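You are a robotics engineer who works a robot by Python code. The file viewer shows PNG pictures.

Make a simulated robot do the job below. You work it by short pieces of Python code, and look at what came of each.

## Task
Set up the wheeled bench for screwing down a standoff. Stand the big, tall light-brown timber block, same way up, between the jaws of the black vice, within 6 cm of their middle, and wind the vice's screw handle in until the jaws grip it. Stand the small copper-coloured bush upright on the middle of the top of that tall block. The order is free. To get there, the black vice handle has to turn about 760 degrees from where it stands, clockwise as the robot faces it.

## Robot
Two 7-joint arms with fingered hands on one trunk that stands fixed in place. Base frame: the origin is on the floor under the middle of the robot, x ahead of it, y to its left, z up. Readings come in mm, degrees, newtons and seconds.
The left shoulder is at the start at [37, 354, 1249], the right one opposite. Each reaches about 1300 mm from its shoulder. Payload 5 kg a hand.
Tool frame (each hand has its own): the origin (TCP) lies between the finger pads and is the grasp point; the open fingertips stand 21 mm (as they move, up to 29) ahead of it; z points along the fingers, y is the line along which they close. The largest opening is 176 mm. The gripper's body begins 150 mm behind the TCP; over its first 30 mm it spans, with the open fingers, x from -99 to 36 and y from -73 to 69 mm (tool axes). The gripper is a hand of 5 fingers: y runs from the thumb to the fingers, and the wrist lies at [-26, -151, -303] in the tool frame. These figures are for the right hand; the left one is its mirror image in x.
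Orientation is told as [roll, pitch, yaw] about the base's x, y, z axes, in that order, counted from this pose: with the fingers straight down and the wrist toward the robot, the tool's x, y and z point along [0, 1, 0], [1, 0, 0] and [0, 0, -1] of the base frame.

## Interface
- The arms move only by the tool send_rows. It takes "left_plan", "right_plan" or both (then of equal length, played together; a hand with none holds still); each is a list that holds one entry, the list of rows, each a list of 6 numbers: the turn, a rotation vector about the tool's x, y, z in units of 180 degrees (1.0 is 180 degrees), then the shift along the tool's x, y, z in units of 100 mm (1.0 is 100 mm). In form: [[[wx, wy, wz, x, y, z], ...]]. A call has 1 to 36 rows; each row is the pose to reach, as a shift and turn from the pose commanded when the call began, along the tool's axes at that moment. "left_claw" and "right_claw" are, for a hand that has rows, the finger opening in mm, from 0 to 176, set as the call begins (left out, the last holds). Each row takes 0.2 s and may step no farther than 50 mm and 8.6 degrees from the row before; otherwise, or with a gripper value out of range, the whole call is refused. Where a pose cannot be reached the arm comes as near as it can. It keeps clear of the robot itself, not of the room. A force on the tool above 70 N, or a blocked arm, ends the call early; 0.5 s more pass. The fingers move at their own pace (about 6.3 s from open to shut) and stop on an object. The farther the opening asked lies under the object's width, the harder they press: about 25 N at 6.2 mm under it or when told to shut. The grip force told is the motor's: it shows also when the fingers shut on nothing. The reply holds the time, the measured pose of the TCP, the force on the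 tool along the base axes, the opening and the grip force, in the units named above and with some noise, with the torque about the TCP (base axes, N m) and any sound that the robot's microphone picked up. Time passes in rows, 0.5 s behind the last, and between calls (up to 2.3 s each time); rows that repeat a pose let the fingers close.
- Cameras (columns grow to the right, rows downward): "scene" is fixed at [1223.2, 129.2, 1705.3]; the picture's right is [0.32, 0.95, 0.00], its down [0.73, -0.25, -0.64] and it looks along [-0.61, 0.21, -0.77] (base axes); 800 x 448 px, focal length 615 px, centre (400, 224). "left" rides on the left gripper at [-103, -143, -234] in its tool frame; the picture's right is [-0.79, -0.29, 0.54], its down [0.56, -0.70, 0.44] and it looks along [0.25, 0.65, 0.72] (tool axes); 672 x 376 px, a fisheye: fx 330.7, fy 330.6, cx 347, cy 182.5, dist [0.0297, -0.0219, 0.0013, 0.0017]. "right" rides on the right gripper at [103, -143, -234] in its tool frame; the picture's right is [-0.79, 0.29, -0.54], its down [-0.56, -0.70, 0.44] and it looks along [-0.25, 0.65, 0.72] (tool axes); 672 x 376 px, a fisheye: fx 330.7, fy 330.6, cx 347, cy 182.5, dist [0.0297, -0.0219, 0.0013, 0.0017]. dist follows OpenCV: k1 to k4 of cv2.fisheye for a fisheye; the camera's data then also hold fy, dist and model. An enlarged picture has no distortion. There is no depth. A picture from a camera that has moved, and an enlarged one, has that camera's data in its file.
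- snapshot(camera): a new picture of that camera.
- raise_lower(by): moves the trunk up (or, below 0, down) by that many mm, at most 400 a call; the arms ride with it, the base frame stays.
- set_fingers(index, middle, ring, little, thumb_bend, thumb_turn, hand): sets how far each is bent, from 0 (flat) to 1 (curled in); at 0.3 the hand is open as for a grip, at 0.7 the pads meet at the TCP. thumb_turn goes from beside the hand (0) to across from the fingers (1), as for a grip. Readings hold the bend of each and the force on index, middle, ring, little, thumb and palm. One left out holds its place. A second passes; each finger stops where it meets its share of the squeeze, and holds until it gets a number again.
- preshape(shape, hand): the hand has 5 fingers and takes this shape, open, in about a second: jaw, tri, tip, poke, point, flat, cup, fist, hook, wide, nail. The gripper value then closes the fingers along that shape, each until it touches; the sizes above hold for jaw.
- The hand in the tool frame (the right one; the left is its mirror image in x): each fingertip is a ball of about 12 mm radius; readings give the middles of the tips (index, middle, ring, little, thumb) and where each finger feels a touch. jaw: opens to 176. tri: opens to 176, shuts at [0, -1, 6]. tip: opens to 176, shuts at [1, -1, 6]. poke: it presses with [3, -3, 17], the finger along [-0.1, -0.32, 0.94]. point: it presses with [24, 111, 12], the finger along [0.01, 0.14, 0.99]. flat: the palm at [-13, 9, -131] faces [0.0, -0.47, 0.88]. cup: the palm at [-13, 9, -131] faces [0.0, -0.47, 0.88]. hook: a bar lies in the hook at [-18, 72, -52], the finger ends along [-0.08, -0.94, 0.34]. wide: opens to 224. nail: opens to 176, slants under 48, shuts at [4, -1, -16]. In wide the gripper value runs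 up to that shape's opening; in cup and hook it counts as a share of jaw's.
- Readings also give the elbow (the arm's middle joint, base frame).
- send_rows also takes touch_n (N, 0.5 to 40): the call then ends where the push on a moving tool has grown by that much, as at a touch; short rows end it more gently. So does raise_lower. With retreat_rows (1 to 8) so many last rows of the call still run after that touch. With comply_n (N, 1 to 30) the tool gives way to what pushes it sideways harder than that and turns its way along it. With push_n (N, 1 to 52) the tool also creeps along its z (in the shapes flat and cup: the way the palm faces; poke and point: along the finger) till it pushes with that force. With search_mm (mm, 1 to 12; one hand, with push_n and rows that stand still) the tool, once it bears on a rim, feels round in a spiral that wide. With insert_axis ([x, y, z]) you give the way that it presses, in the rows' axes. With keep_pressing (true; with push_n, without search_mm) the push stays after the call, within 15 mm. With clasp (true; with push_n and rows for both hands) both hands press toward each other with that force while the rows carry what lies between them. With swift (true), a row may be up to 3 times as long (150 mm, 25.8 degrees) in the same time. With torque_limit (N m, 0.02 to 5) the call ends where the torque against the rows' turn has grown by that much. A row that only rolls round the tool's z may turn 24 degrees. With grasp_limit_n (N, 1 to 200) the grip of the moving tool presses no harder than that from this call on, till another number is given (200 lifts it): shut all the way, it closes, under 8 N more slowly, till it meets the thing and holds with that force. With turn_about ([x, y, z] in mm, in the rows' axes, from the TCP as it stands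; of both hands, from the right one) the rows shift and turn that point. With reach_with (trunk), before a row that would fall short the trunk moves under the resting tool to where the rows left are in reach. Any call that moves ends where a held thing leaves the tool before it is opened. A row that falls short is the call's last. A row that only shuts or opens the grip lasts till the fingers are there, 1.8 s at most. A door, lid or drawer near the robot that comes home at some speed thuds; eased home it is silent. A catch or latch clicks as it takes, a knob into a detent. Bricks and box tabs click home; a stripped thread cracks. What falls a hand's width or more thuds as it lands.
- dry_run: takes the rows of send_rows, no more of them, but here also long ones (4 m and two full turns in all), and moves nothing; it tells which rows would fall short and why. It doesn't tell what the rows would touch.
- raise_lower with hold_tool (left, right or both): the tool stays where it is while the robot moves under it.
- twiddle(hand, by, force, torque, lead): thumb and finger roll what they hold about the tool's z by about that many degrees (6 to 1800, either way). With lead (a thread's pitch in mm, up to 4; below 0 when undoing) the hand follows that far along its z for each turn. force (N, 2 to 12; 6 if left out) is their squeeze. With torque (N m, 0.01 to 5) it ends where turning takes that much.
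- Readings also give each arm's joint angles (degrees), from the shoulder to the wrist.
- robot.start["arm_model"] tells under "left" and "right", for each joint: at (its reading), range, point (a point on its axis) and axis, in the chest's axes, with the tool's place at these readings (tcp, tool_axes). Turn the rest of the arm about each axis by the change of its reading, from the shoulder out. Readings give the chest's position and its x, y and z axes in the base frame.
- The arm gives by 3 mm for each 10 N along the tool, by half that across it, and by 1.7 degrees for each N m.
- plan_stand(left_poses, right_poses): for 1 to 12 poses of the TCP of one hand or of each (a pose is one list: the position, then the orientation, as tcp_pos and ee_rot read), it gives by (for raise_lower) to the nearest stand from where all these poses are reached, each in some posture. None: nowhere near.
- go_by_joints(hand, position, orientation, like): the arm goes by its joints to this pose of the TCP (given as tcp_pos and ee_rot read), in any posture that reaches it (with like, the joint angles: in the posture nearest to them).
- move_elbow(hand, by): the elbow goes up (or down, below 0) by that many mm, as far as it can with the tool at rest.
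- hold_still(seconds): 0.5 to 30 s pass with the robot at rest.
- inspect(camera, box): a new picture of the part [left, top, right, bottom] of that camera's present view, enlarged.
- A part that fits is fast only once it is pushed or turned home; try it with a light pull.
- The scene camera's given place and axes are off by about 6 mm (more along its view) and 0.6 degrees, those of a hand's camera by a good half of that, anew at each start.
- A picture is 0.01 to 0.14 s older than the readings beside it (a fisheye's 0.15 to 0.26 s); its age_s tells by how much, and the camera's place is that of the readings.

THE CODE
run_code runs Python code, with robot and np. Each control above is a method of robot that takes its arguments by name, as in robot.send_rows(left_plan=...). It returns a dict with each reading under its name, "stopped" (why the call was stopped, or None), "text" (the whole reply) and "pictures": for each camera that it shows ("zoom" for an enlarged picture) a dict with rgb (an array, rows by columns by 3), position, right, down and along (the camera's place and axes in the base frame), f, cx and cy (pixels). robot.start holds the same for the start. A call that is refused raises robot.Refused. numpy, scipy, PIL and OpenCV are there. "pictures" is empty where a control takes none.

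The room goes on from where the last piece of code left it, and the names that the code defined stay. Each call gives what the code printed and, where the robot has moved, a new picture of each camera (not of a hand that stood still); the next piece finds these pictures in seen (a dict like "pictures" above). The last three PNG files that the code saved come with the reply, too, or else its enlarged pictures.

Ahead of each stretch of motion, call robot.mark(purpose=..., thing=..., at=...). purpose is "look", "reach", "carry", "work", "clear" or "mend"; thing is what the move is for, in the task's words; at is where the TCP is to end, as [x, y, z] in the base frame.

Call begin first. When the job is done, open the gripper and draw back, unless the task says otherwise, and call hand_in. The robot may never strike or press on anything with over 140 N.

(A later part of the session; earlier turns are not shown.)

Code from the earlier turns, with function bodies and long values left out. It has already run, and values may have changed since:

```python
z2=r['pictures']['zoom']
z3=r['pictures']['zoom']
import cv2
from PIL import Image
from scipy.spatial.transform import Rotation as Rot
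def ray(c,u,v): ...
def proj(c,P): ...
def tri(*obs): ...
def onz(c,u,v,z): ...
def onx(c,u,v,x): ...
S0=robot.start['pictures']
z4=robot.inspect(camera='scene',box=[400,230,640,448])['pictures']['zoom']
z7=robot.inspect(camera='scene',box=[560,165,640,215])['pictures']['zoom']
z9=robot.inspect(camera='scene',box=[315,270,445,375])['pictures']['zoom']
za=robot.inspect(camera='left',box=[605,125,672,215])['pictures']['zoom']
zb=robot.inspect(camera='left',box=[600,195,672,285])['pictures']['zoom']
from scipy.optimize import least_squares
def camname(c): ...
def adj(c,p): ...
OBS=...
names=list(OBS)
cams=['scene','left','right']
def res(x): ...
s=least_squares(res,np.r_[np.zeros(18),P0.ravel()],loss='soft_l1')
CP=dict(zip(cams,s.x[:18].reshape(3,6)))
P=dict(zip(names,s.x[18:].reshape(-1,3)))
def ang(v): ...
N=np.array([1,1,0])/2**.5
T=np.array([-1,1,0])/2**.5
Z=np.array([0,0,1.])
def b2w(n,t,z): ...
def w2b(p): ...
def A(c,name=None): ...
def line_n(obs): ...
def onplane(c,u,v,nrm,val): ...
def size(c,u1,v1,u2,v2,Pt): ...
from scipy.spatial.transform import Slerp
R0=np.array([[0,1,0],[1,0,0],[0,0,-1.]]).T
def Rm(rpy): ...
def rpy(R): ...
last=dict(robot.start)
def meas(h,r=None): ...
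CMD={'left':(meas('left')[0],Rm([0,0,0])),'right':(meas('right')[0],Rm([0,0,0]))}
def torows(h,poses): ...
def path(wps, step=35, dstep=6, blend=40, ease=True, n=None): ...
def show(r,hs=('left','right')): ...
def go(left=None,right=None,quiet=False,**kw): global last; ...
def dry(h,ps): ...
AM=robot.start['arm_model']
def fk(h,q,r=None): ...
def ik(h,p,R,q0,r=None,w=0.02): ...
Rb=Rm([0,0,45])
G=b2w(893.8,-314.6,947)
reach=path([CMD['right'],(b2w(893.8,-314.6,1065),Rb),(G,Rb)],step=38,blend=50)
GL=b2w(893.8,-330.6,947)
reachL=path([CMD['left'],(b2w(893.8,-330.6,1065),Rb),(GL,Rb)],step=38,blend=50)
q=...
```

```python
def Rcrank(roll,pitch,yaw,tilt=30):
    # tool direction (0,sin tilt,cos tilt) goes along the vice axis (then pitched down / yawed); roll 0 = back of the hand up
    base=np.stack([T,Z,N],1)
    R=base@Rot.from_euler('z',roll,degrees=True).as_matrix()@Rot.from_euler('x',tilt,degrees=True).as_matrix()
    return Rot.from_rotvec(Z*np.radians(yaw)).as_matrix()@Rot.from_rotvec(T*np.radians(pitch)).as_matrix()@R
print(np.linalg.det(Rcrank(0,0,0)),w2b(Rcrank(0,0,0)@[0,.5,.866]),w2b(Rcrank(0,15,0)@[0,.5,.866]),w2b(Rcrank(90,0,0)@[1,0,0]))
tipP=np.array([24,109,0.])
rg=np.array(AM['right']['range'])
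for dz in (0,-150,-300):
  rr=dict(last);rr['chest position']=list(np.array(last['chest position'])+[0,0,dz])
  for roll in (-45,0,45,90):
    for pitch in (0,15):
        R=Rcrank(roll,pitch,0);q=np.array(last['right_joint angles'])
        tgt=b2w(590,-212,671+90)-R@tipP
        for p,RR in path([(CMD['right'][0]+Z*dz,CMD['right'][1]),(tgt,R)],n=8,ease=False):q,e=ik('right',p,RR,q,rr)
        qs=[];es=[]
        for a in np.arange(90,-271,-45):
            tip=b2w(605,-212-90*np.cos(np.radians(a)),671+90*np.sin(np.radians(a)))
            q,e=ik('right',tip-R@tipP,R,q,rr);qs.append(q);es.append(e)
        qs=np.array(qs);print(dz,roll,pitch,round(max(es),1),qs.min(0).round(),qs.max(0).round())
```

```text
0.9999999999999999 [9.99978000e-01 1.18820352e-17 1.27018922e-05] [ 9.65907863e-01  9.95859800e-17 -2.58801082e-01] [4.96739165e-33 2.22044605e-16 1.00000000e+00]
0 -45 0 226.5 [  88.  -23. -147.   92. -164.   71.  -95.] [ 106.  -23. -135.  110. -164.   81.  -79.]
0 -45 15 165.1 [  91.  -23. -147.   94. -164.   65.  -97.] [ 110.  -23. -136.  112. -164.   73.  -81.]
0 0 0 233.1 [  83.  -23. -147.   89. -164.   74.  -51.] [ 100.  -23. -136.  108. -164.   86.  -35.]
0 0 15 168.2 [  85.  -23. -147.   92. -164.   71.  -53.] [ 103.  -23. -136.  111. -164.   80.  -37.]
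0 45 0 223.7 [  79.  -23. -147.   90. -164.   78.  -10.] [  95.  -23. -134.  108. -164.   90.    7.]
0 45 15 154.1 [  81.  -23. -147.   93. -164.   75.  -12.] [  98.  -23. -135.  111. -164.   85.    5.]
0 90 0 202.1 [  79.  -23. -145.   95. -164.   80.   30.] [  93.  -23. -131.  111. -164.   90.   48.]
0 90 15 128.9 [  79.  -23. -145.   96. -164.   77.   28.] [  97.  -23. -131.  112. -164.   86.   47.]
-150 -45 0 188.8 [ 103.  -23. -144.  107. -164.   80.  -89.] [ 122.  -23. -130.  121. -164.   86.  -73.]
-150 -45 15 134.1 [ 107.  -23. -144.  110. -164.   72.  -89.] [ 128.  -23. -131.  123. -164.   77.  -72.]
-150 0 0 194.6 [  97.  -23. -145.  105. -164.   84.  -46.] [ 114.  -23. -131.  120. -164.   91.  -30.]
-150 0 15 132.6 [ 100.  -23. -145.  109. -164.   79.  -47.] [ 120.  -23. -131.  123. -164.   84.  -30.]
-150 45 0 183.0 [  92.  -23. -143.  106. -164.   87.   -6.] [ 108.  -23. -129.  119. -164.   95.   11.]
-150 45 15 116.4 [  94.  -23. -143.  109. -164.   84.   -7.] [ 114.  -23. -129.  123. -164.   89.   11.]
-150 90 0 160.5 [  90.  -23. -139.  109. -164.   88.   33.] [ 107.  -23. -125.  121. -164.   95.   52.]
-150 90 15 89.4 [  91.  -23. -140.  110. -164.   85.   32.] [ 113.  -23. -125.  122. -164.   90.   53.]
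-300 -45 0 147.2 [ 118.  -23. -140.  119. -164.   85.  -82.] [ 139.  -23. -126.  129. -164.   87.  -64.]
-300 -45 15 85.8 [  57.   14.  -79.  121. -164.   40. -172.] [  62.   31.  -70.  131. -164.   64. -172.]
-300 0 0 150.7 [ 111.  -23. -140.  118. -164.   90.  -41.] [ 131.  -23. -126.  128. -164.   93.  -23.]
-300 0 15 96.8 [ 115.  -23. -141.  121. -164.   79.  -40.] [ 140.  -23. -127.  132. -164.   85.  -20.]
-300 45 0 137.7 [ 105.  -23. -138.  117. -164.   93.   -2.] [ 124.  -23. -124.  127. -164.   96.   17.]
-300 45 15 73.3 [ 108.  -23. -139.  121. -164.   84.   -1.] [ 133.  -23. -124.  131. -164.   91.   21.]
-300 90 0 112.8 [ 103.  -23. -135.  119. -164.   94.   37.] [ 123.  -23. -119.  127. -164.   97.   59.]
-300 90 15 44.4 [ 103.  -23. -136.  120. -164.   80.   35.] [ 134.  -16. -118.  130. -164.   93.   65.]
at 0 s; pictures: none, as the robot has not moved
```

```python
import time
def fkfast(h,q,C,c):
    m=AMn[h];R=np.eye(3);t=np.zeros(3);pts=[];axs=[]
    for i in range(7):
        p=m['point'][i];K=m['K'][i];pts.append(R@p+t);axs.append(R@m['axis'][i])
        a=np.radians(q[i]-m['at'][i]);Ri=np.eye(3)+np.sin(a)*K+(1-np.cos(a))*K@K
        t=t+R@(p-Ri@p);R=R@Ri
    return C@(R@m['tcp']+t)+c,C@R@m['tool_axes'].T,np.array(pts)@C.T+c,np.array(axs)@C.T
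AMn={}
for h in AM:
    m={k:np.array(v,float) for k,v in AM[h].items()};m['axis']/=np.linalg.norm(m['axis'],axis=1)[:,None]
    m['K']=[np.array([[0,-a[2],a[1]],[a[2],0,-a[0]],[-a[1],a[0],0]]) for a in m['axis']];AMn[h]=m
def ik2(h,p,R,q,dz=0,it=40,cen=0.15):
    C=np.array(last['chest axes']).T;c=np.array(last['chest position'])+Z*dz;rg=AMn[h]['range'];q=np.array(q,float)
    mid=rg.mean(1);half=(rg[:,1]-rg[:,0])/2
    for k in range(it):
        pp,RR,pts,ax=fkfast(h,q,C,c)
        e=np.r_[p-pp,300*cv2.Rodrigues(R@RR.T)[0].ravel()]
        J=np.vstack([np.cross(ax,pp-pts).T,300*ax.T])
        Ji=J.T@np.linalg.inv(J@J.T+100*np.eye(6))
        dq=Ji@e
        if k<it-5:dq+=(np.eye(7)-Ji@J)@(-cen*((q-mid)/half)**3)
        dq*=min(1,0.4/max(1e-9,np.abs(dq).max()))
        q=np.clip(q+np.degrees(dq),rg[:,0],rg[:,1])
    return q,np.linalg.norm(e),pts
t0=time.time()
for dz in (0,-150):
  for roll in (0,45,90):
    for pitch in (0,15,30):
        R=Rcrank(roll,pitch,0)
        for q in ([20,10,-40,80,0,-40,0],[40,30,-60,80,-140,60,-120],[40,30,-60,80,-140,60,60]):
            qs=[];es=[];el=[]
            for a in np.arange(90,-271,-60):
                tip=b2w(605,-212-90*np.cos(np.radians(a)),671+90*np.sin(np.radians(a)))
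                q,e,pts=ik2('right',tip-R@tipP,R,q,dz);qs.append(q);es.append(e);el.append(pts[[3,5]])
            qs=np.array(qs)
            if max(es)<3:print(dz,roll,pitch,qs.min(0).round(),qs.max(0).round(),np.mean(el,0).round().tolist())
print(time.time()-t0)
```

```text
0 0 0 [ -2.   2. -59.  62.  -1.  10. -37.] [  9.   9. -45.  94.  41.  35.  -0.] [[63.0, -371.0, 749.0], [336.0, -35.0, 610.0]]
0 0 0 [  23.    7.  -98.   62. -104.  -53.  117.] [ 34.  21. -79.  94. -93. -33. 144.] [[235.0, -436.0, 798.0], [336.0, -35.0, 610.0]]
0 0 15 [ -8.  -2. -54.  83. -27. -20.  10.] [  6.  13. -43. 107. -12.   5.  32.] [[30.0, -379.0, 751.0], [332.0, -39.0, 714.0]]
0 0 15 [ -17.  -17.  -60.   83. -137.  -24.   37.] [ 10.  14. -23. 107. -34.  30. 112.] [[-2.0, -325.0, 759.0], [332.0, -39.0, 714.0]]
0 0 30 [  9.   8. -67.  96. -27. -49.  22.] [ 19.  17. -57. 116.  -3. -26.  38.] [[139.0, -426.0, 765.0], [347.0, -24.0, 816.0]]
0 45 0 [ -6.  -2. -64.  58.  26.  12. -14.] [ 10.   7. -47.  91.  60.  39.  18.] [[49.0, -342.0, 749.0], [289.0, 12.0, 596.0]]
0 45 0 [-12.  -8. -59.  58. -32.  13. -12.] [  5.   4. -37.  91.  56.  37.  61.] [[16.0, -313.0, 751.0], [289.0, 12.0, 596.0]]
0 45 15 [-18. -11. -46.  80. -22. -18.  28.] [ -4.   4. -38. 106.  -5.   6.  56.] [[-55.0, -296.0, 762.0], [282.0, 6.0, 701.0]]
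0 45 30 [ -1.   1. -64.  94. -37. -51.  62.] [  8.  10. -53. 114. -13. -28.  80.] [[55.0, -366.0, 749.0], [295.0, 19.0, 804.0]]
0 90 0 [-13.  -7. -65.  65.  46.   6.   1.] [  7.   5. -44.  95.  84.  35.  45.] [[11.0, -315.0, 752.0], [248.0, 53.0, 634.0]]
0 90 0 [ -13.   -7.  -95.   65. -136.  -54. -172.] [  29.   10.  -44.   95.  -70.   -6. -142.] [[86.0, -339.0, 761.0], [248.0, 53.0, 634.0]]
0 90 15 [-26. -19. -46.  83. -25. -24.  59.] [-10.  -5. -36. 107.  -1.  -1.  93.] [[-106.0, -230.0, 788.0], [249.0, 53.0, 737.0]]
0 90 30 [-10.  -9. -60.  94. -39. -57. 100.] [  0.  -1. -47. 114. -17. -32. 111.] [[-14.0, -277.0, 757.0], [268.0, 72.0, 836.0]]
-150 0 0 [ -8.  -2. -47.  89. -11.  -9. -12.] [  4.  10. -43. 112.   4.  14.  16.] [[15.0, -360.0, 600.0], [336.0, -35.0, 610.0]]
-150 0 0 [ -13.  -12.  -48.   89. -121.  -10.    9.] [  1.   6. -31. 112. -20.  21. 105.] [[-17.0, -320.0, 604.0], [336.0, -35.0, 610.0]]
-150 0 15 [  5.   8. -66. 104. -38. -42.  22.] [ 19.  17. -53. 122. -10. -17.  42.] [[119.0, -428.0, 612.0], [332.0, -39.0, 714.0]]
-150 0 30 [ 16.   5. -68. 113. -17. -67.  25.] [ 30.  19. -59. 127.   4. -45.  33.] [[213.0, -422.0, 638.0], [347.0, -24.0, 816.0]]
-150 45 0 [-16.  -9. -50.  87.   3.  -8.  -8.] [ -3.   3. -40. 110.  33.  16.  34.] [[-46.0, -297.0, 610.0], [289.0, 12.0, 596.0]]
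-150 45 0 [ -16.  -10.  -50.   87. -164.  -17. -172.] [  -1.    4.  -40.  110. -147.    8. -162.] [[-46.0, -298.0, 611.0], [289.0, 12.0, 596.0]]
-150 45 0 [ -23.  -21.  -45.   87. -117.   -7.   23.] [ -7.  -2. -28. 110.   1.  20. 136.] [[-78.0, -253.0, 624.0], [289.0, 12.0, 596.0]]
-150 45 15 [ -8.  -1. -63. 102. -45. -44.  60.] [  7.   9. -48. 121. -18. -16.  79.] [[25.0, -356.0, 600.0], [282.0, 6.0, 701.0]]
-150 45 30 [  5.  -2. -67. 111. -28. -71.  63.] [ 17.  11. -56. 126.  -8. -48.  73.] [[120.0, -354.0, 607.0], [295.0, 19.0, 804.0]]
-150 90 0 [-26. -18. -47.  90.   2. -13.  31.] [-10.  -5. -39. 112.  35.   8.  71.] [[-109.0, -232.0, 638.0], [248.0, 53.0, 634.0]]
-150 90 0 [ -26.  -19.  -48.   90. -160.  -11. -158.] [  -9.   -4.  -35.  112. -128.   14. -137.] [[-114.0, -223.0, 644.0], [248.0, 53.0, 634.0]]
-150 90 15 [-18. -11. -61. 104. -41. -48.  97.] [ -2.  -1. -45. 121. -18. -21. 109.] [[-48.0, -270.0, 614.0], [249.0, 53.0, 737.0]]
-150 90 30 [ -5. -13. -65. 111. -33. -77.  99.] [  9.  -1. -52. 124. -14. -53. 107.] [[44.0, -255.0, 610.0], [268.0, 72.0, 836.0]]
2.437932014465332
at 0 s; pictures: none, as the robot has not moved
```

```python
robot.mark(purpose='reach',thing='tall light-brown timber block',at=GL.round().tolist())
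r=go(left=reachL,left_claw=140)
print(r['text'])
```

```text
t 4.3 stopped None
left bench [ 893.9 -327.7  946.5] {'tcp_pos': [863.8, 400.4, 946.5], 'ee_rot': [0.1, -0.1, 45.1], 'contact_force': [0.3, -0.7, -0.3], 'torque': [0.0, 0.0, 0.03], 'gripper_width': 139.1, 'grasp_force': 0.0, 'shape': 'jaw', 'bend': [0.38, 0.38, 0.38, 0.39, 0.38, 0.98], 'finger forces': [0.0, 0.0, 0.0, 0.0, 0.0, 0.0], 'fingertips': [[-10.0, 82.3, 6.3], [18.8, 81.7, 7.4], [49.1, 83.4, -0.1], [74.5, 83.8, -24.8], [0.3, -83.6, 4.6]], 'joint angles': [79.7, 40.9, -69.1, 98.0, 42.1, -105.2, 89.6], 'elbow': [430.4, 655.0, 1165.0]}
{"left joints allow a turn about the tool's z of": [180.0, -110.0], 'trunk travel left (down, up)': [-408.0, 393.0], 'chest position': [34.6, 0.5, 1248.0], 'chest axes': [[0.9968, -0.0002, -0.0804], [0.0002, 1.0, -0.0001], [0.0804, 0.0, 0.9968]]}
t: 4.3
left_tcp_pos: [863.8, 400.4, 946.5]
left_ee_rot: [0.1, -0.1, 45.1]
left_contact_force: [0.3, -0.7, -0.3]
left_torque: [0.0, 0.0, 0.03]
left_gripper_width: 139.1
left_grasp_force: 0.0
left_shape: jaw
left_bend: [0.38, 0.38, 0.38, 0.39, 0.38, 0.98]
left_finger forces: [0.0, 0.0, 0.0, 0.0, 0.0, 0.0]
left_fingertips: [[-10.0, 82.3, 6.3], [18.8, 81.7, 7.4], [49.1, 83.4, -0.1], [74.5, 83.8, -24.8], [0.3, -83.6, 4.6]]
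left_joint angles: [79.7, 40.9, -69.1, 98.0, 42.1, -105.2, 89.6]
left_elbow: [430.4, 655.0, 1165.0]
right_tcp_pos: [846.7, 12.2, 1210.2]
right_ee_rot: [-0.1, 0.1, -0.2]
right_contact_force: [-0.2, -1.0, -0.3]
right_torque: [-0.04, 0.01, 0.04]
right_gripper_width: 175.5
right_grasp_force: 0.0
right_shape: jaw
right_bend: [0.3, 0.3, 0.3, 0.3, 0.3, 0.97]
right_finger forces: [0.0, 0.1, 0.1, 0.0, 0.0, 0.0]
right_fingertips: [[10.7, 99.3, 6.2], [-18.9, 99.8, 6.5], [-48.5, 101.3, -0.6], [-75.2, 98.2, -32.0], [0.3, -100.7, 4.1]]
right_joint angles: [116.0, 13.0, -88.4, 82.0, -104.8, 86.1, -110.6]
right_elbow: [495.6, -431.7, 1436.7]
left joints allow a turn about the tool's z of: [180.0, -110.0]
trunk travel left (down, up): [-408.0, 393.0]
chest position: [34.6, 0.5, 1248.0]
chest axes: [[0.9968, -0.0002, -0.0804], [0.0002, 1.0, -0.0001], [0.0804, 0.0, 0.9968]]
at 4 s; pictures: scene, left
```

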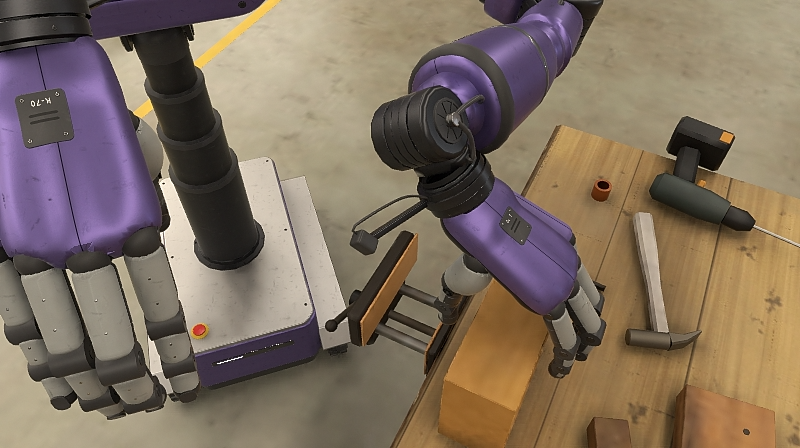

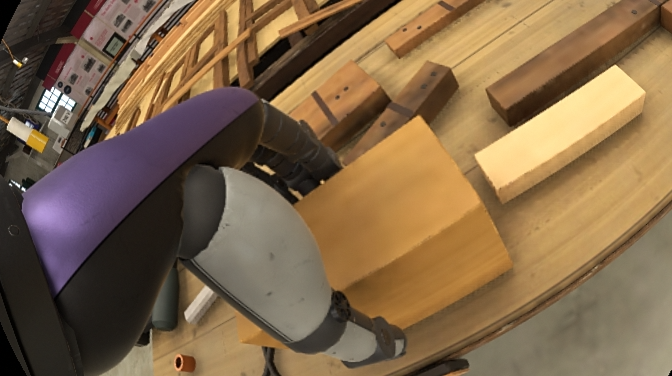

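```python
L1=seen['left'];c=A(L1,'left')
for k in ['tnl','tfr','tnr','bnr','bush']:print(k,proj(c,P[k]).round(1))
zz=robot.inspect(camera='left',box=[360,100,540,280])['pictures']['zoom'];zL1=zz
for k in ['tfr','tnr','bnr']:print(k,proj(A(zz,'left'),P[k]).round(1))
zL2=robot.inspect(camera='left',box=[160,320,260,376])['pictures']['zoom']
for k in ['tnl','bush']:print(k,proj(A(zL2,'left'),P[k]).round(1))
```

```text
tnl [[238.6 346. ]]
tfr [[416.5 120.9]]
tnr [[477.2 211.1]]
bnr [[510.3 270.5]]
bush [[177.3 364.4]]
tfr [[185.6 105.2]]
tnr [[396.  402.9]]
bnr [[536.7 618.6]]
tnl [[542.4 270.5]]
bush [[144.3 450.9]]
at 4 s; pictures: 026_zoom.png, 027_zoom.png
```

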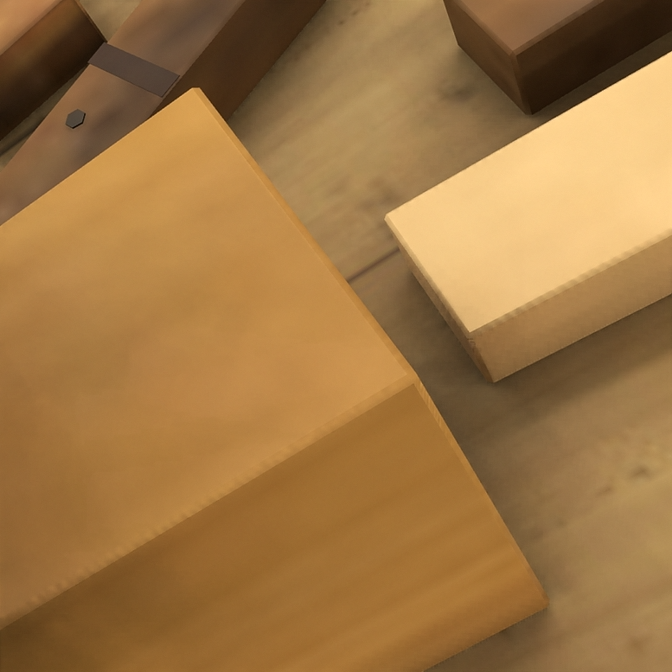

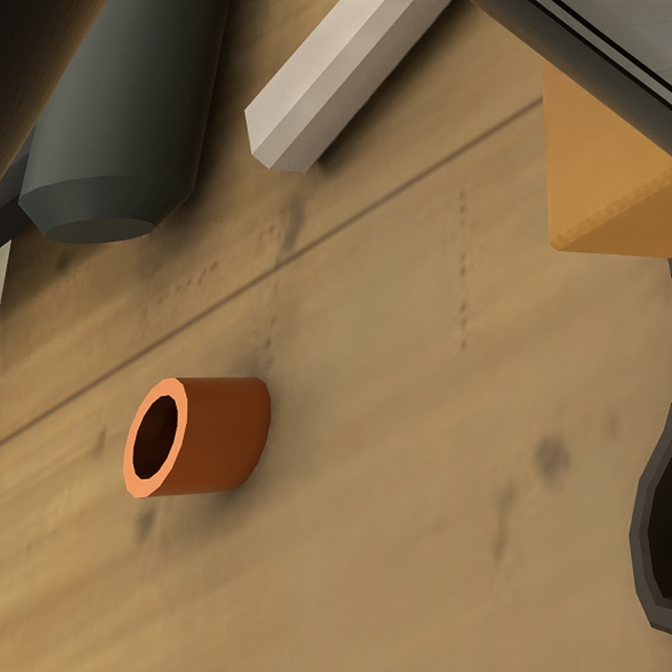

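```python
zL1['name']='left';zL2['name']='left'
_cn=camname
def camname(c):return c.get('name') or _cn(c)
OBS['tfr'].append((zL1,197,86));OBS['tnr'].append((zL1,413,376));OBS['bnr'].append((zL1,549,606));OBS['tnl'].append((zL2,551,250));OBS['bush'].append((zL2,155.5,437))
s=least_squares(res,s.x,loss='soft_l1')
CP=dict(zip(cams,s.x[:18].reshape(3,6)));print({k:v.round(2) for k,v in CP.items()},np.abs(s.fun).max(),s.cost)
P=dict(zip(names,s.x[18:].reshape(-1,3)))
for k in names:print(k,P[k].round(1),w2b(P[k]).round(1))
print(zL1['position'],zL1['along'],L1['position'],L1['along'])
```

```text
{'scene': array([-0.36,  1.07, -8.81,  0.11, -0.41, -0.66]), 'left': array([-1.06,  1.43,  5.25, -0.  , -0.12, -0.01]), 'right': array([-0.95, -2.11, -1.54,  0.19, -0.12,  0.29])} 2.33676867967165 25.907084543203815
tnl [749.9 452.8 981.3] [ 850.4 -210.1  981.3]
tfl [817.8 520.8 981.4] [ 946.5 -210.   981.4]
tfr [980.2 359.5 981.5] [ 947.3 -438.9  981.5]
tnr [911.5 291.8 981.3] [ 850.9 -438.2  981.3]
bnl [751.  452.5 800.9] [ 851.  -211.1  800.9]
bnr [911.3 291.9 800.9] [ 850.8 -438.   800.9]
bfl [817.9 520.6 801. ] [ 946.5 -210.2  801. ]
ftr [778.4 320.8 801.3] [ 777.3 -323.5  801.3]
ftl [623.1 475.5 801.2] [ 776.8 -104.4  801.2]
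mtr [692.1 235.1 801.5] [ 655.7 -323.1  801.5]
mtl [537.5 388.8 801.4] [ 655.  -105.2  801.4]
mbr [691.9 235.  718. ] [ 655.4 -323.1  718. ]
mbl [537.8 388.8 718. ] [ 655.2 -105.3  718. ]
ballr [639.2 188.8 728.4] [ 585.5 -318.5  728.4]
balll [492.3 335.9 610.5] [ 585.6 -110.6  610.5]
bush [560.3 766.9 832.2] [938.5 146.1 832.2]
screw [283.6 167.1 278.4] [318.7 -82.3 278.4]
nail [1063.4  703.8  846.8] [1249.5 -254.3  846.8]
estop [ 279.8 -117.9  286.4] [ 114.5 -281.3  286.4]
[ 836.4  226.  1181. ] [ 0.2803  0.6406 -0.7148] [ 836.4  226.  1181. ] [ 0.2803  0.6406 -0.7148]
at 4 s; pictures: none, as the robot has not moved
```

```python
GL=b2w(898.5,-333,946)
robot.mark(purpose='reach',thing='tall light-brown timber block',at=GL.round().tolist())
p0=CMD['left'][0]
r=go(left=[(p0+(GL-p0)*min(1,(i+1)/3),Rb) for i in range(10)],left_claw=80)
```

```text
t 6.4 stopped None
left bench [ 899.2 -330.9  947.1] {'tcp_pos': [869.8, 401.9, 947.1], 'ee_rot': [0.2, -0.1, 44.9], 'contact_force': [1.9, 2.2, -0.1], 'mean force': [1.79, 2.19, 0.22], 'torque': [0.06, 0.03, -0.2], 'gripper_width': 90.9, 'grasp_force': 24.8, 'shape': 'jaw', 'bend': [0.49, 0.49, 0.49, 0.51, 0.5, 1.0], 'finger forces': [14.6, 8.4, 3.2, 0.8, 23.6, 0.1], 'fingertips': [[-11.3, 58.5, 6.8], [19.8, 58.8, 7.7], [48.0, 59.2, 0.0], [76.1, 59.4, -21.0], [-0.4, -59.8, 5.9]], 'touch': [[-11.1, 49.9, 6.8], [20.6, 49.1, 6.3], [47.9, 48.8, -0.7], [74.9, 49.1, -21.0], [-0.7, -48.9, 4.5]], 'joint angles': [79.7, 40.8, -69.1, 97.2, 41.9, -104.7, 88.9], 'elbow': [427.4, 653.9, 1164.3]}
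{"left joints allow a turn about the tool's z of": [170.0, -110.0], 'trunk travel left (down, up)': [-408.0, 393.0], 'chest position': [34.9, 0.6, 1248.0], 'chest axes': [[0.9967, -0.0002, -0.0807], [0.0002, 1.0, -0.0002], [0.0807, 0.0002, 0.9967]]}
at 6 s; pictures: scene, left
```

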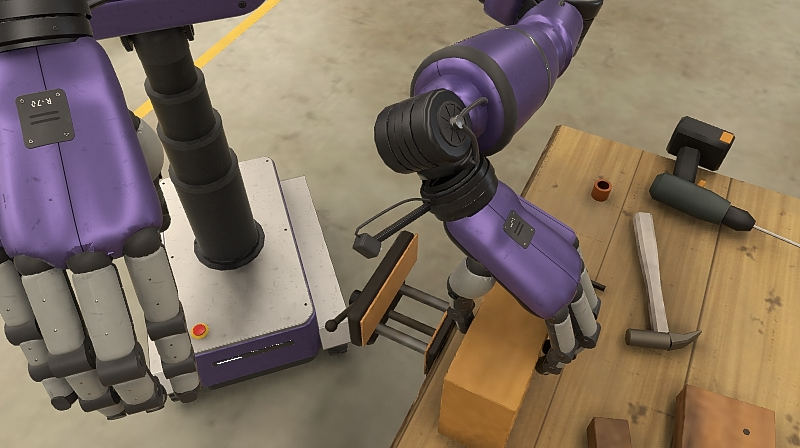

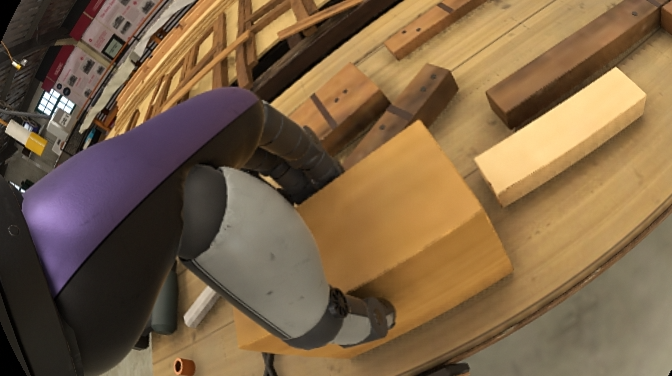

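```python
PL=b2w(722,-222,845)
robot.mark(purpose='carry',thing='tall light-brown timber block',at=PL.round().tolist())
r=go(left=[(GL+Z*d,Rb) for d in (3,9,19,32,45)])
zz=robot.inspect(camera='left',box=[360,100,540,280])['pictures']['zoom'];zL3=zz
zR=robot.inspect(camera='right',box=[0,70,150,240])['pictures']['zoom']
```

```text
t 8.5 stopped stopped in row 5 (left hand): the held thing left the tool; the commanded pose is now the measured one
left bench [ 901.3 -331.3 1000.6] {'tcp_pos': [871.6, 403.1, 1000.6], 'ee_rot': [-0.3, -0.5, 45.3], 'contact_force': [-0.1, -0.4, 0.3], 'torque': [0.02, 0.03, -0.01], 'gripper_width': 83.2, 'grasp_force': 0.0, 'shape': 'jaw', 'bend': [0.51, 0.51, 0.52, 0.52, 0.52, 1.0], 'finger forces': [0.0, 0.0, 0.0, 0.0, 0.0, 0.1], 'fingertips': [[-9.7, 52.8, 7.2], [19.4, 52.9, 6.7], [47.7, 53.1, -0.1], [75.8, 56.8, -21.2], [-0.2, -57.0, 5.0]], 'joint angles': [82.8, 40.2, -67.1, 96.9, 43.3, -107.8, 87.4], 'elbow': [432.1, 648.8, 1184.8]}
{"left joints allow a turn about the tool's z of": [170.0, -100.0], 'trunk travel left (down, up)': [-409.0, 392.0], 'chest position': [34.9, 0.5, 1248.1], 'chest axes': [[0.9967, -0.0002, -0.0806], [0.0002, 1.0, -0.0001], [0.0806, 0.0, 0.9967]], 'stopped in row 5 (left hand)': 'the held thing left the tool; the commanded pose is now the measured one'}
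at 8 s; pictures: scene, left, 031_zoom.png, 032_zoom.png
```

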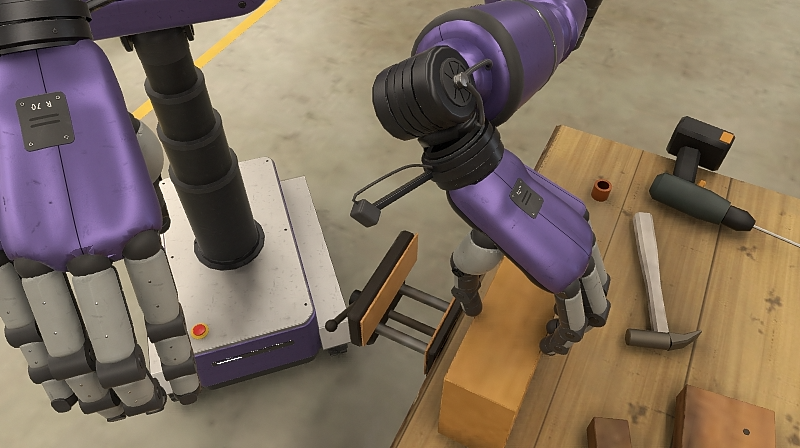

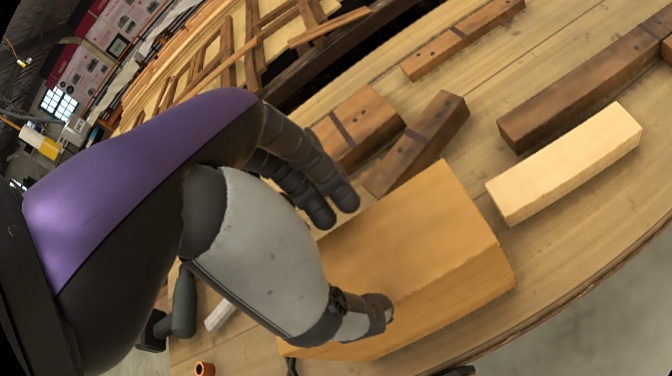

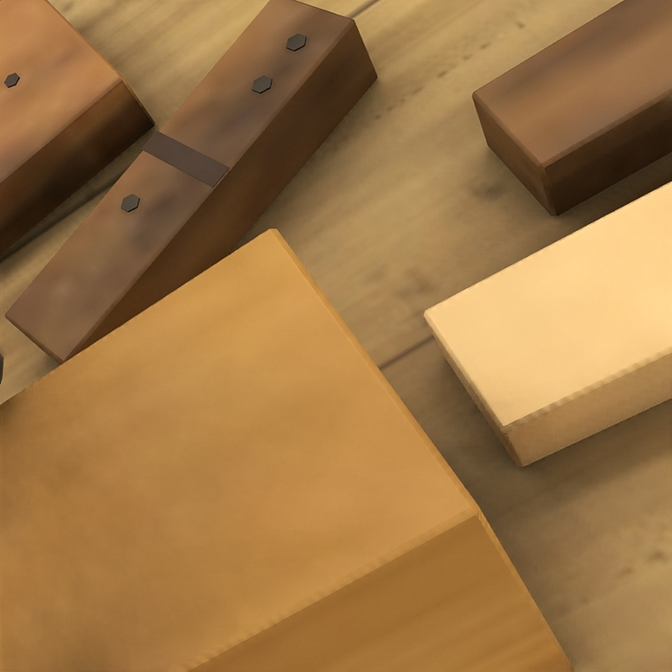

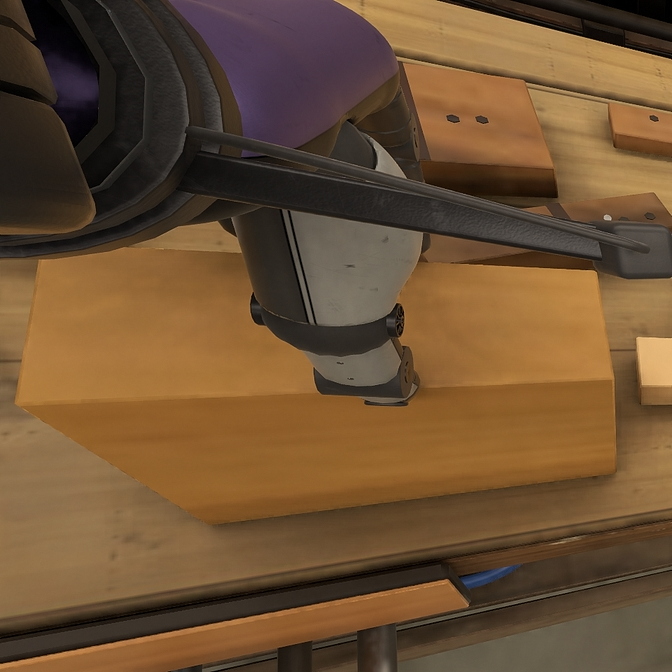

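```python
z4b=robot.inspect(camera='scene',box=[400,230,640,448])['pictures']['zoom']
d=np.abs(z4b['rgb'].astype(int)-z4['rgb'].astype(int)).sum(2)
Image.fromarray(np.clip(d*3,0,255).astype(np.uint8)).save('diff.png')
Image.fromarray(z4b['rgb']).save('now.png')
zL3['name']='left'
print(w2b(onplane(A(zL3),275,228,Z,981.4)),w2b(onplane(A(zL3),479,508,Z,981.4)))
def Rg(lean,pitch=0):
    # pinch across the block; lean>0: fingers point toward +t (wrist toward -t); pitch>0: fingers point toward +n
    return Rot.from_rotvec(N*np.radians(lean)).as_matrix()@Rot.from_rotvec(-T*np.radians(pitch)).as_matrix()@Rb
print(w2b(Rg(30,0)[:,2]),w2b(Rg(0,15)[:,2]))
for n in (899,850,820):
    for lean in (0,15,30,45):
        for pitch in (0,10,20):
            print(n,lean,pitch,robot.plan_stand(right_poses=[list(b2w(n,-385,945))+list(rpy(Rg(lean,pitch))),list(b2w(722,-275,845))+list(rpy(Rg(lean,pitch)))])['text'])
```

```text
[ 944.69999725 -438.14056051  981.4       ] [ 849.59714089 -438.43819474  981.4       ]
[ 1.11855716e-17  5.00000000e-01 -8.66025404e-01] [ 2.58819045e-01 -9.64632707e-18 -9.65925826e-01]
899 0 0 by: None
899 0 10 by: None
899 0 20 by: -100.0
899 15 0 by: None
899 15 10 by: None
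899 15 20 by: -100.0
899 30 0 by: None
899 30 10 by: None
899 30 20 by: -100.0
899 45 0 by: None
899 45 10 by: None
899 45 20 by: -400.0
850 0 0 by: None
850 0 10 by: 0.0
850 0 20 by: -100.0
850 15 0 by: None
850 15 10 by: -100.0
850 15 20 by: -100.0
850 30 0 by: None
850 30 10 by: -100.0
850 30 20 by: -100.0
850 45 0 by: None
850 45 10 by: -400.0
850 45 20 by: -400.0
820 0 0 by: 0.0
820 0 10 by: 0.0
820 0 20 by: -100.0
820 15 0 by: -100.0
820 15 10 by: -100.0
820 15 20 by: -100.0
820 30 0 by: None
820 30 10 by: -100.0
820 30 20 by: -100.0
820 45 0 by: None
820 45 10 by: -100.0
820 45 20 by: -400.0
at 8 s; pictures: scene, diff.png, now.png
```

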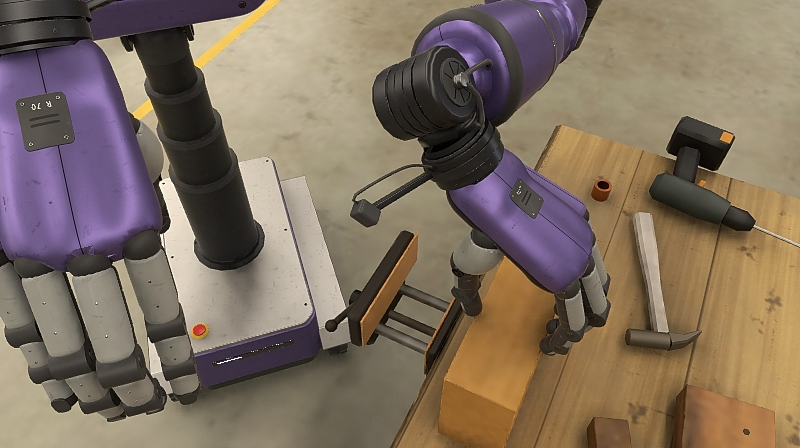

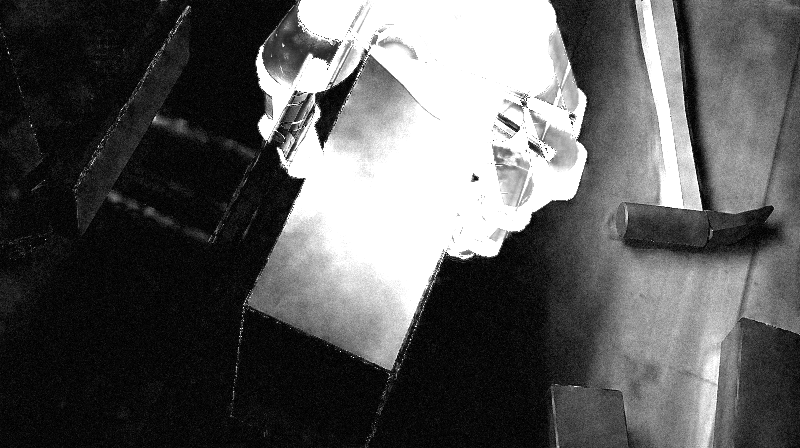

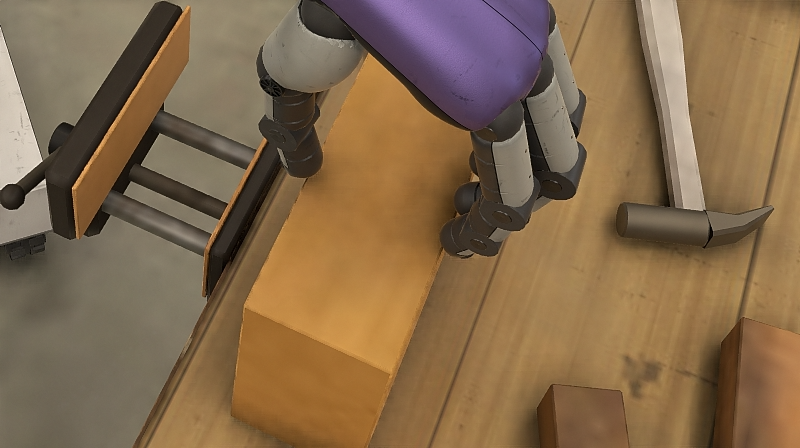

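```python
GL=b2w(898.5,-331,930)
robot.mark(purpose='mend',thing='tall light-brown timber block',at=GL.round().tolist())
top=b2w(898.5,-331,1001)
r=go(left=[(top,Rb)]*5+path([(top,Rb),(GL,Rb)],n=6),left_claw=118,touch_n=None) if False else go(left=[(top,Rb)]*5+path([(top,Rb),(GL,Rb)],n=6),left_claw=118)
if not r['stopped'] and max(r['left_finger forces'])<1:
    r=go(left=[(GL,Rb)]*7,left_claw=0,grasp_limit_n=200)
```

```text
t 11.0 stopped None
left bench [ 900.1 -331.6  929. ] {'tcp_pos': [870.9, 402.0, 929.0], 'ee_rot': [0.0, -0.3, 44.9], 'contact_force': [0.3, 0.0, -0.2], 'torque': [0.0, 0.03, -0.02], 'gripper_width': 116.8, 'grasp_force': 0.1, 'shape': 'jaw', 'bend': [0.43, 0.43, 0.43, 0.44, 0.43, 0.99], 'finger forces': [0.1, 0.0, 0.0, 0.0, 0.1, 0.0], 'fingertips': [[-10.1, 71.4, 7.0], [18.8, 71.1, 7.0], [48.0, 72.2, -0.5], [73.3, 74.8, -22.5], [-0.3, -72.8, 5.4]], 'joint angles': [78.3, 40.8, -69.1, 97.2, 40.8, -103.7, 89.5], 'elbow': [427.5, 649.2, 1157.0]}
{"left joints allow a turn about the tool's z of": [170.0, -100.0], 'trunk travel left (down, up)': [-409.0, 392.0], 'chest position': [35.1, -0.3, 1251.0], 'chest axes': [[0.9968, -0.0001, -0.0803], [0.0001, 1.0, -0.0001], [0.0803, 0.0, 0.9968]]}
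t 13.6 stopped None
left bench [ 900.3 -331.8  928.7] {'tcp_pos': [871.2, 402.0, 928.7], 'ee_rot': [-0.3, -0.3, 44.4], 'contact_force': [2.1, 1.7, -0.2], 'mean force': [0.93, 1.29, 0.12], 'torque': [-0.05, -0.03, -0.21], 'gripper_width': 91.5, 'grasp_force': 24.8, 'shape': 'jaw', 'bend': [0.49, 0.49, 0.49, 0.51, 0.5, 1.0], 'finger forces': [13.1, 8.1, 3.1, 1.8, 23.9, 0.0], 'fingertips': [[-10.6, 59.5, 6.7], [20.8, 58.5, 7.2], [48.4, 59.1, -0.4], [74.7, 58.3, -20.3], [-1.1, -59.0, 4.6]], 'touch': [[-9.9, 50.1, 6.7], [18.9, 49.1, 7.3], [48.1, 48.8, -0.4], [75.4, 48.8, -21.0], [0.3, -49.2, 5.2]], 'joint angles': [78.2, 41.0, -69.1, 97.4, 40.8, -103.4, 89.3], 'elbow': [426.6, 657.2, 1156.1]}
{"left joints allow a turn about the tool's z of": [170.0, -100.0], 'trunk travel left (down, up)': [-409.0, 392.0], 'chest position': [35.2, -0.2, 1251.1], 'chest axes': [[0.9968, -0.0001, -0.0803], [0.0001, 1.0, -0.0002], [0.0803, 0.0002, 0.9968]]}
at 14 s; pictures: scene, left
```

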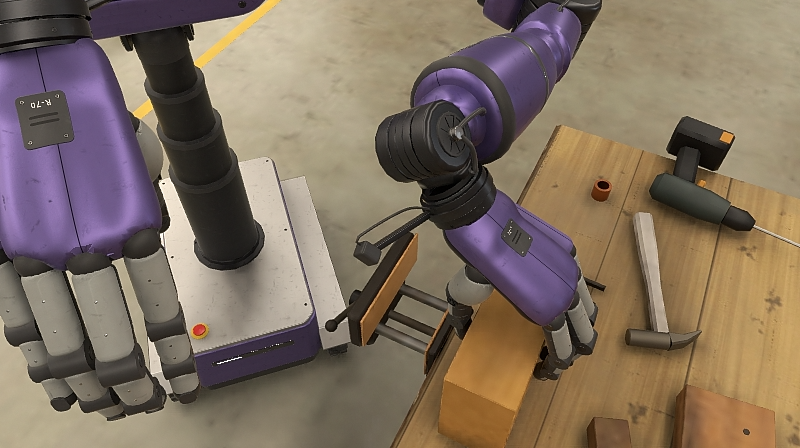

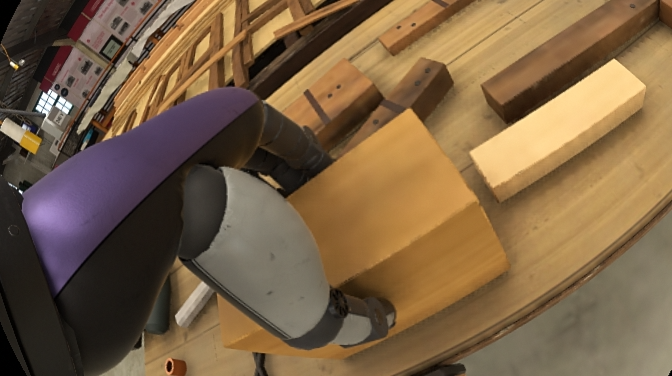

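```python
za0=robot.inspect(camera='scene',box=[420,360,540,448])['pictures']['zoom']
robot.mark(purpose='carry',thing='tall light-brown timber block',at=(GL+Z*12).round().tolist())
r=go(left=[(GL+Z*d,Rb) for d in (2,4,6,8,10,12)])
za1=robot.inspect(camera='scene',box=[420,360,540,448])['pictures']['zoom']
```

```text
t 15.3 stopped None
left bench [ 899.2 -331.4  931.6] {'tcp_pos': [870.1, 401.5, 931.6], 'ee_rot': [0.0, 0.0, 44.6], 'contact_force': [3.0, 1.5, -18.6], 'torque': [-0.16, -0.07, -0.19], 'gripper_width': 90.8, 'grasp_force': 25.4, 'shape': 'jaw', 'bend': [0.49, 0.49, 0.49, 0.51, 0.5, 1.0], 'finger forces': [12.5, 7.7, 2.6, 1.3, 21.5, 0.0], 'fingertips': [[-10.6, 59.5, 6.7], [20.8, 58.5, 7.2], [48.4, 59.1, -0.4], [74.7, 58.3, -20.3], [-1.2, -60.2, 5.4]], 'touch': [[-10.0, 50.3, 6.8], [18.9, 49.1, 6.5], [48.8, 49.0, -0.1], [74.3, 48.2, -21.3], [-1.2, -49.6, 5.1]], 'joint angles': [78.3, 40.9, -68.8, 97.4, 41.1, -103.8, 89.1], 'elbow': [422.8, 655.8, 1154.9]}
{"left joints allow a turn about the tool's z of": [170.0, -110.0], 'trunk travel left (down, up)': [-409.0, 392.0], 'chest position': [37.4, 1.4, 1250.9], 'chest axes': [[0.9967, -0.0001, -0.0814], [0.0001, 1.0, -0.0006], [0.0814, 0.0006, 0.9967]]}
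at 15 s; pictures: scene, 075_zoom.png, 077_zoom.png
```

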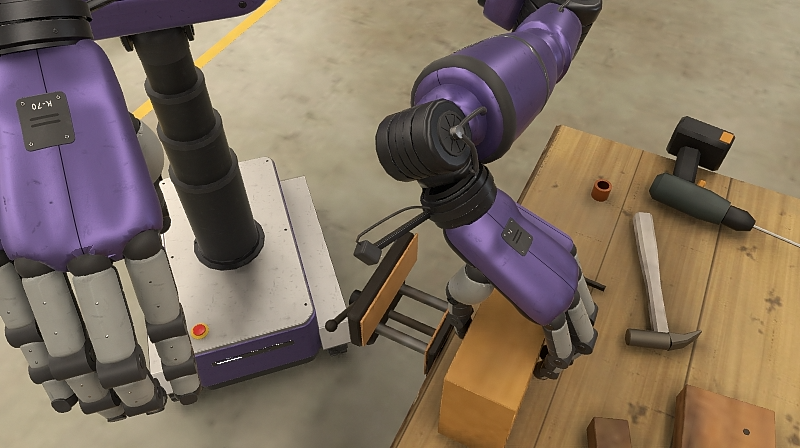

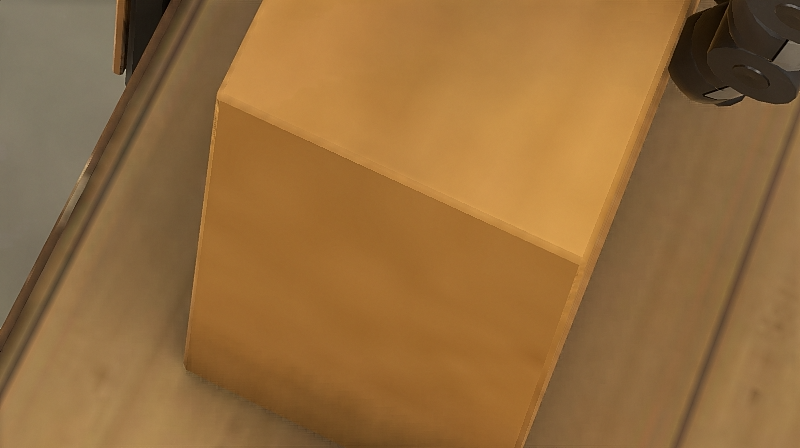

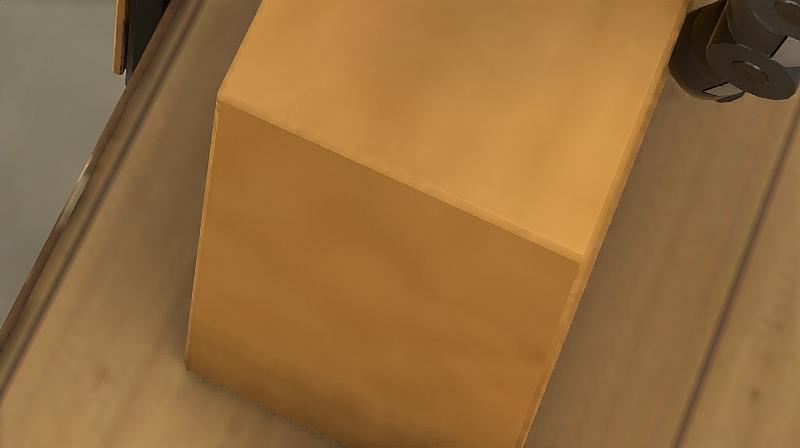

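```python
robot.mark(purpose='carry',thing='tall light-brown timber block',at=(GL+Z*20).round().tolist())
r=go(left=[(GL+Z*d,Rb) for d in (14,16,18,20)])
za2=robot.inspect(camera='scene',box=[420,360,540,448])['pictures']['zoom']
```

```text
t 16.4 stopped None
left bench [ 899.  -331.5  943.9] {'tcp_pos': [870.1, 401.3, 943.9], 'ee_rot': [-0.2, -0.2, 44.7], 'contact_force': [-1.5, 0.6, -17.8], 'torque': [-0.04, -0.02, -0.18], 'gripper_width': 90.4, 'grasp_force': 24.6, 'shape': 'jaw', 'bend': [0.49, 0.49, 0.49, 0.51, 0.5, 1.0], 'finger forces': [12.3, 6.7, 2.3, 1.0, 22.9, 0.0], 'fingertips': [[-10.6, 59.5, 6.7], [20.8, 58.5, 7.2], [48.4, 59.1, -0.4], [74.7, 58.3, -20.3], [-1.2, -60.2, 5.4]], 'touch': [[-9.7, 49.5, 8.1], [18.9, 49.3, 6.2], [48.3, 48.9, 0.1], [73.2, 47.9, -20.6], [0.5, -48.6, 5.5]], 'joint angles': [78.9, 40.8, -68.4, 97.6, 41.2, -104.5, 88.8], 'elbow': [425.9, 655.7, 1160.0]}
{"left joints allow a turn about the tool's z of": [170.0, -110.0], 'trunk travel left (down, up)': [-409.0, 392.0], 'chest position': [36.5, 0.9, 1251.2], 'chest axes': [[0.9967, -0.0001, -0.0809], [0.0001, 1.0, -0.0004], [0.0809, 0.0004, 0.9967]]}
at 16 s; pictures: scene, left, 080_zoom.png
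```

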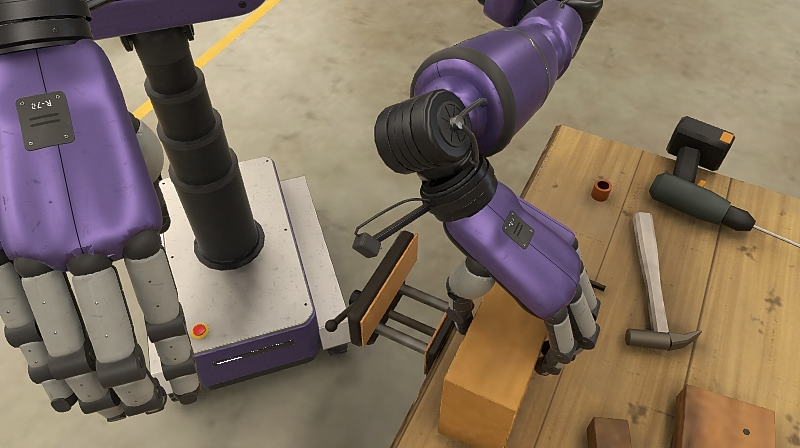

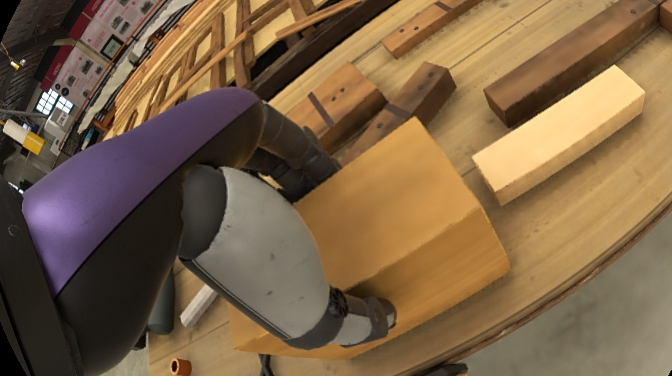

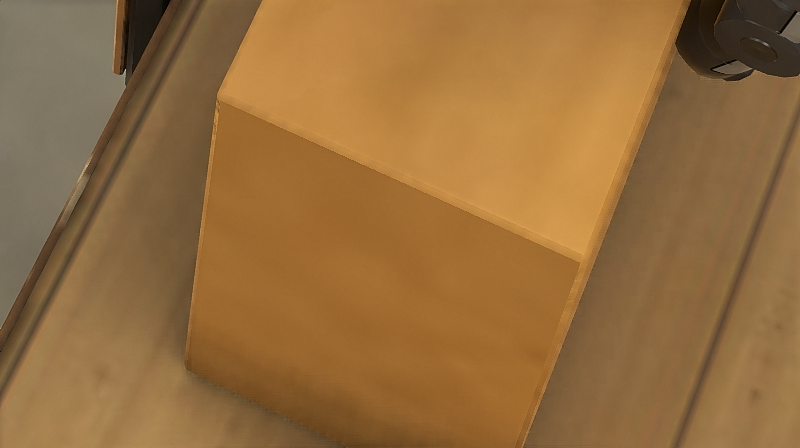

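```python
sc=A(S0['scene'])
for nm,(u,v) in dict(tonghead=(509,248),tonghead2=(527,246),tongend1=(605,288),tongend2=(593,305),hammer=(628,337),plane=(590,425)).items():print(nm,w2b(onplane(sc,u,v,Z,806)).round())
lc=A(S0['left'])
for nm,(u,v) in dict(tonghead=(515,234),tongend=(439,208),tongmid=(490,238)).items():print(nm,w2b(onplane(lc,u,v,Z,806)).round())
for u,v in [(133,0),(100,220),(8,660),(146,0),(22,660),(120,141),(140,142)]:print('edge',w2b(onplane(A(z2),u,v,Z,801)).round(1))
for u,v in [(425,314),(507,427)]:print('small block top',w2b(onplane(A(zL3),u,v,Z,845)).round())
print('small block foot',w2b(onplane(A(zL3),523,466,Z,801)).round(),'plane foot',w2b(onplane(A(zL3),377,77,Z,801)).round(),w2b(onplane(A(zL3),62,360,Z,840)).round())
for t in (-400,-340,-280):
  for lean in (5,15):
    for pitch in (0,6):
        out=[]
        for n in (825,840,855,870):
            out.append(robot.plan_stand(right_poses=[list(b2w(n,t,935))+list(rpy(Rg(lean,pitch))),list(b2w(n,t-10,1010))+list(rpy(Rg(lean,pitch)))])['by'])
        print(t,lean,pitch,out)
```

```text
tonghead [824. -63. 806.]
tonghead2 [852. -44. 806.]
tongend1 [1006.  -70.  806.]
tongend2 [ 997. -115.  806.]
hammer [1066. -150.  806.]
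plane [1051. -326.  806.]
tonghead [846. -94. 806.]
tongend [1001. -119.  806.]
tongmid [888. -79. 806.]
edge [ 801.7 -471.3  801. ]
edge [ 797.1 -247.6  801. ]
edge [804.   84.3 801. ]
edge [ 792.5 -469.4  801. ]
edge [796.6  81.  801. ]
edge [ 793.2 -321.9  801. ]
edge [ 780.2 -320.6  801. ]
small block top [ 973. -468.  845.]
small block top [ 919. -466.  845.]
small block foot [ 921. -466.  801.] plane foot [1122. -524.  801.] [1054. -329.  840.]
-400 5 0 [None, None, None, None]
-400 5 6 [-100.0, -100.0, None, None]
-400 15 0 [None, None, None, None]
-400 15 6 [-100.0, -100.0, None, None]
-340 5 0 [0.0, None, None, None]
-340 5 6 [0.0, 0.0, 0.0, None]
-340 15 0 [None, None, None, None]
-340 15 6 [0.0, 0.0, None, None]
-280 5 0 [None, None, None, None]
-280 5 6 [100.0, 100.0, None, None]
-280 15 0 [None, None, None, None]
-280 15 6 [-300.0, -300.0, None, None]
at 16 s; pictures: scene
```

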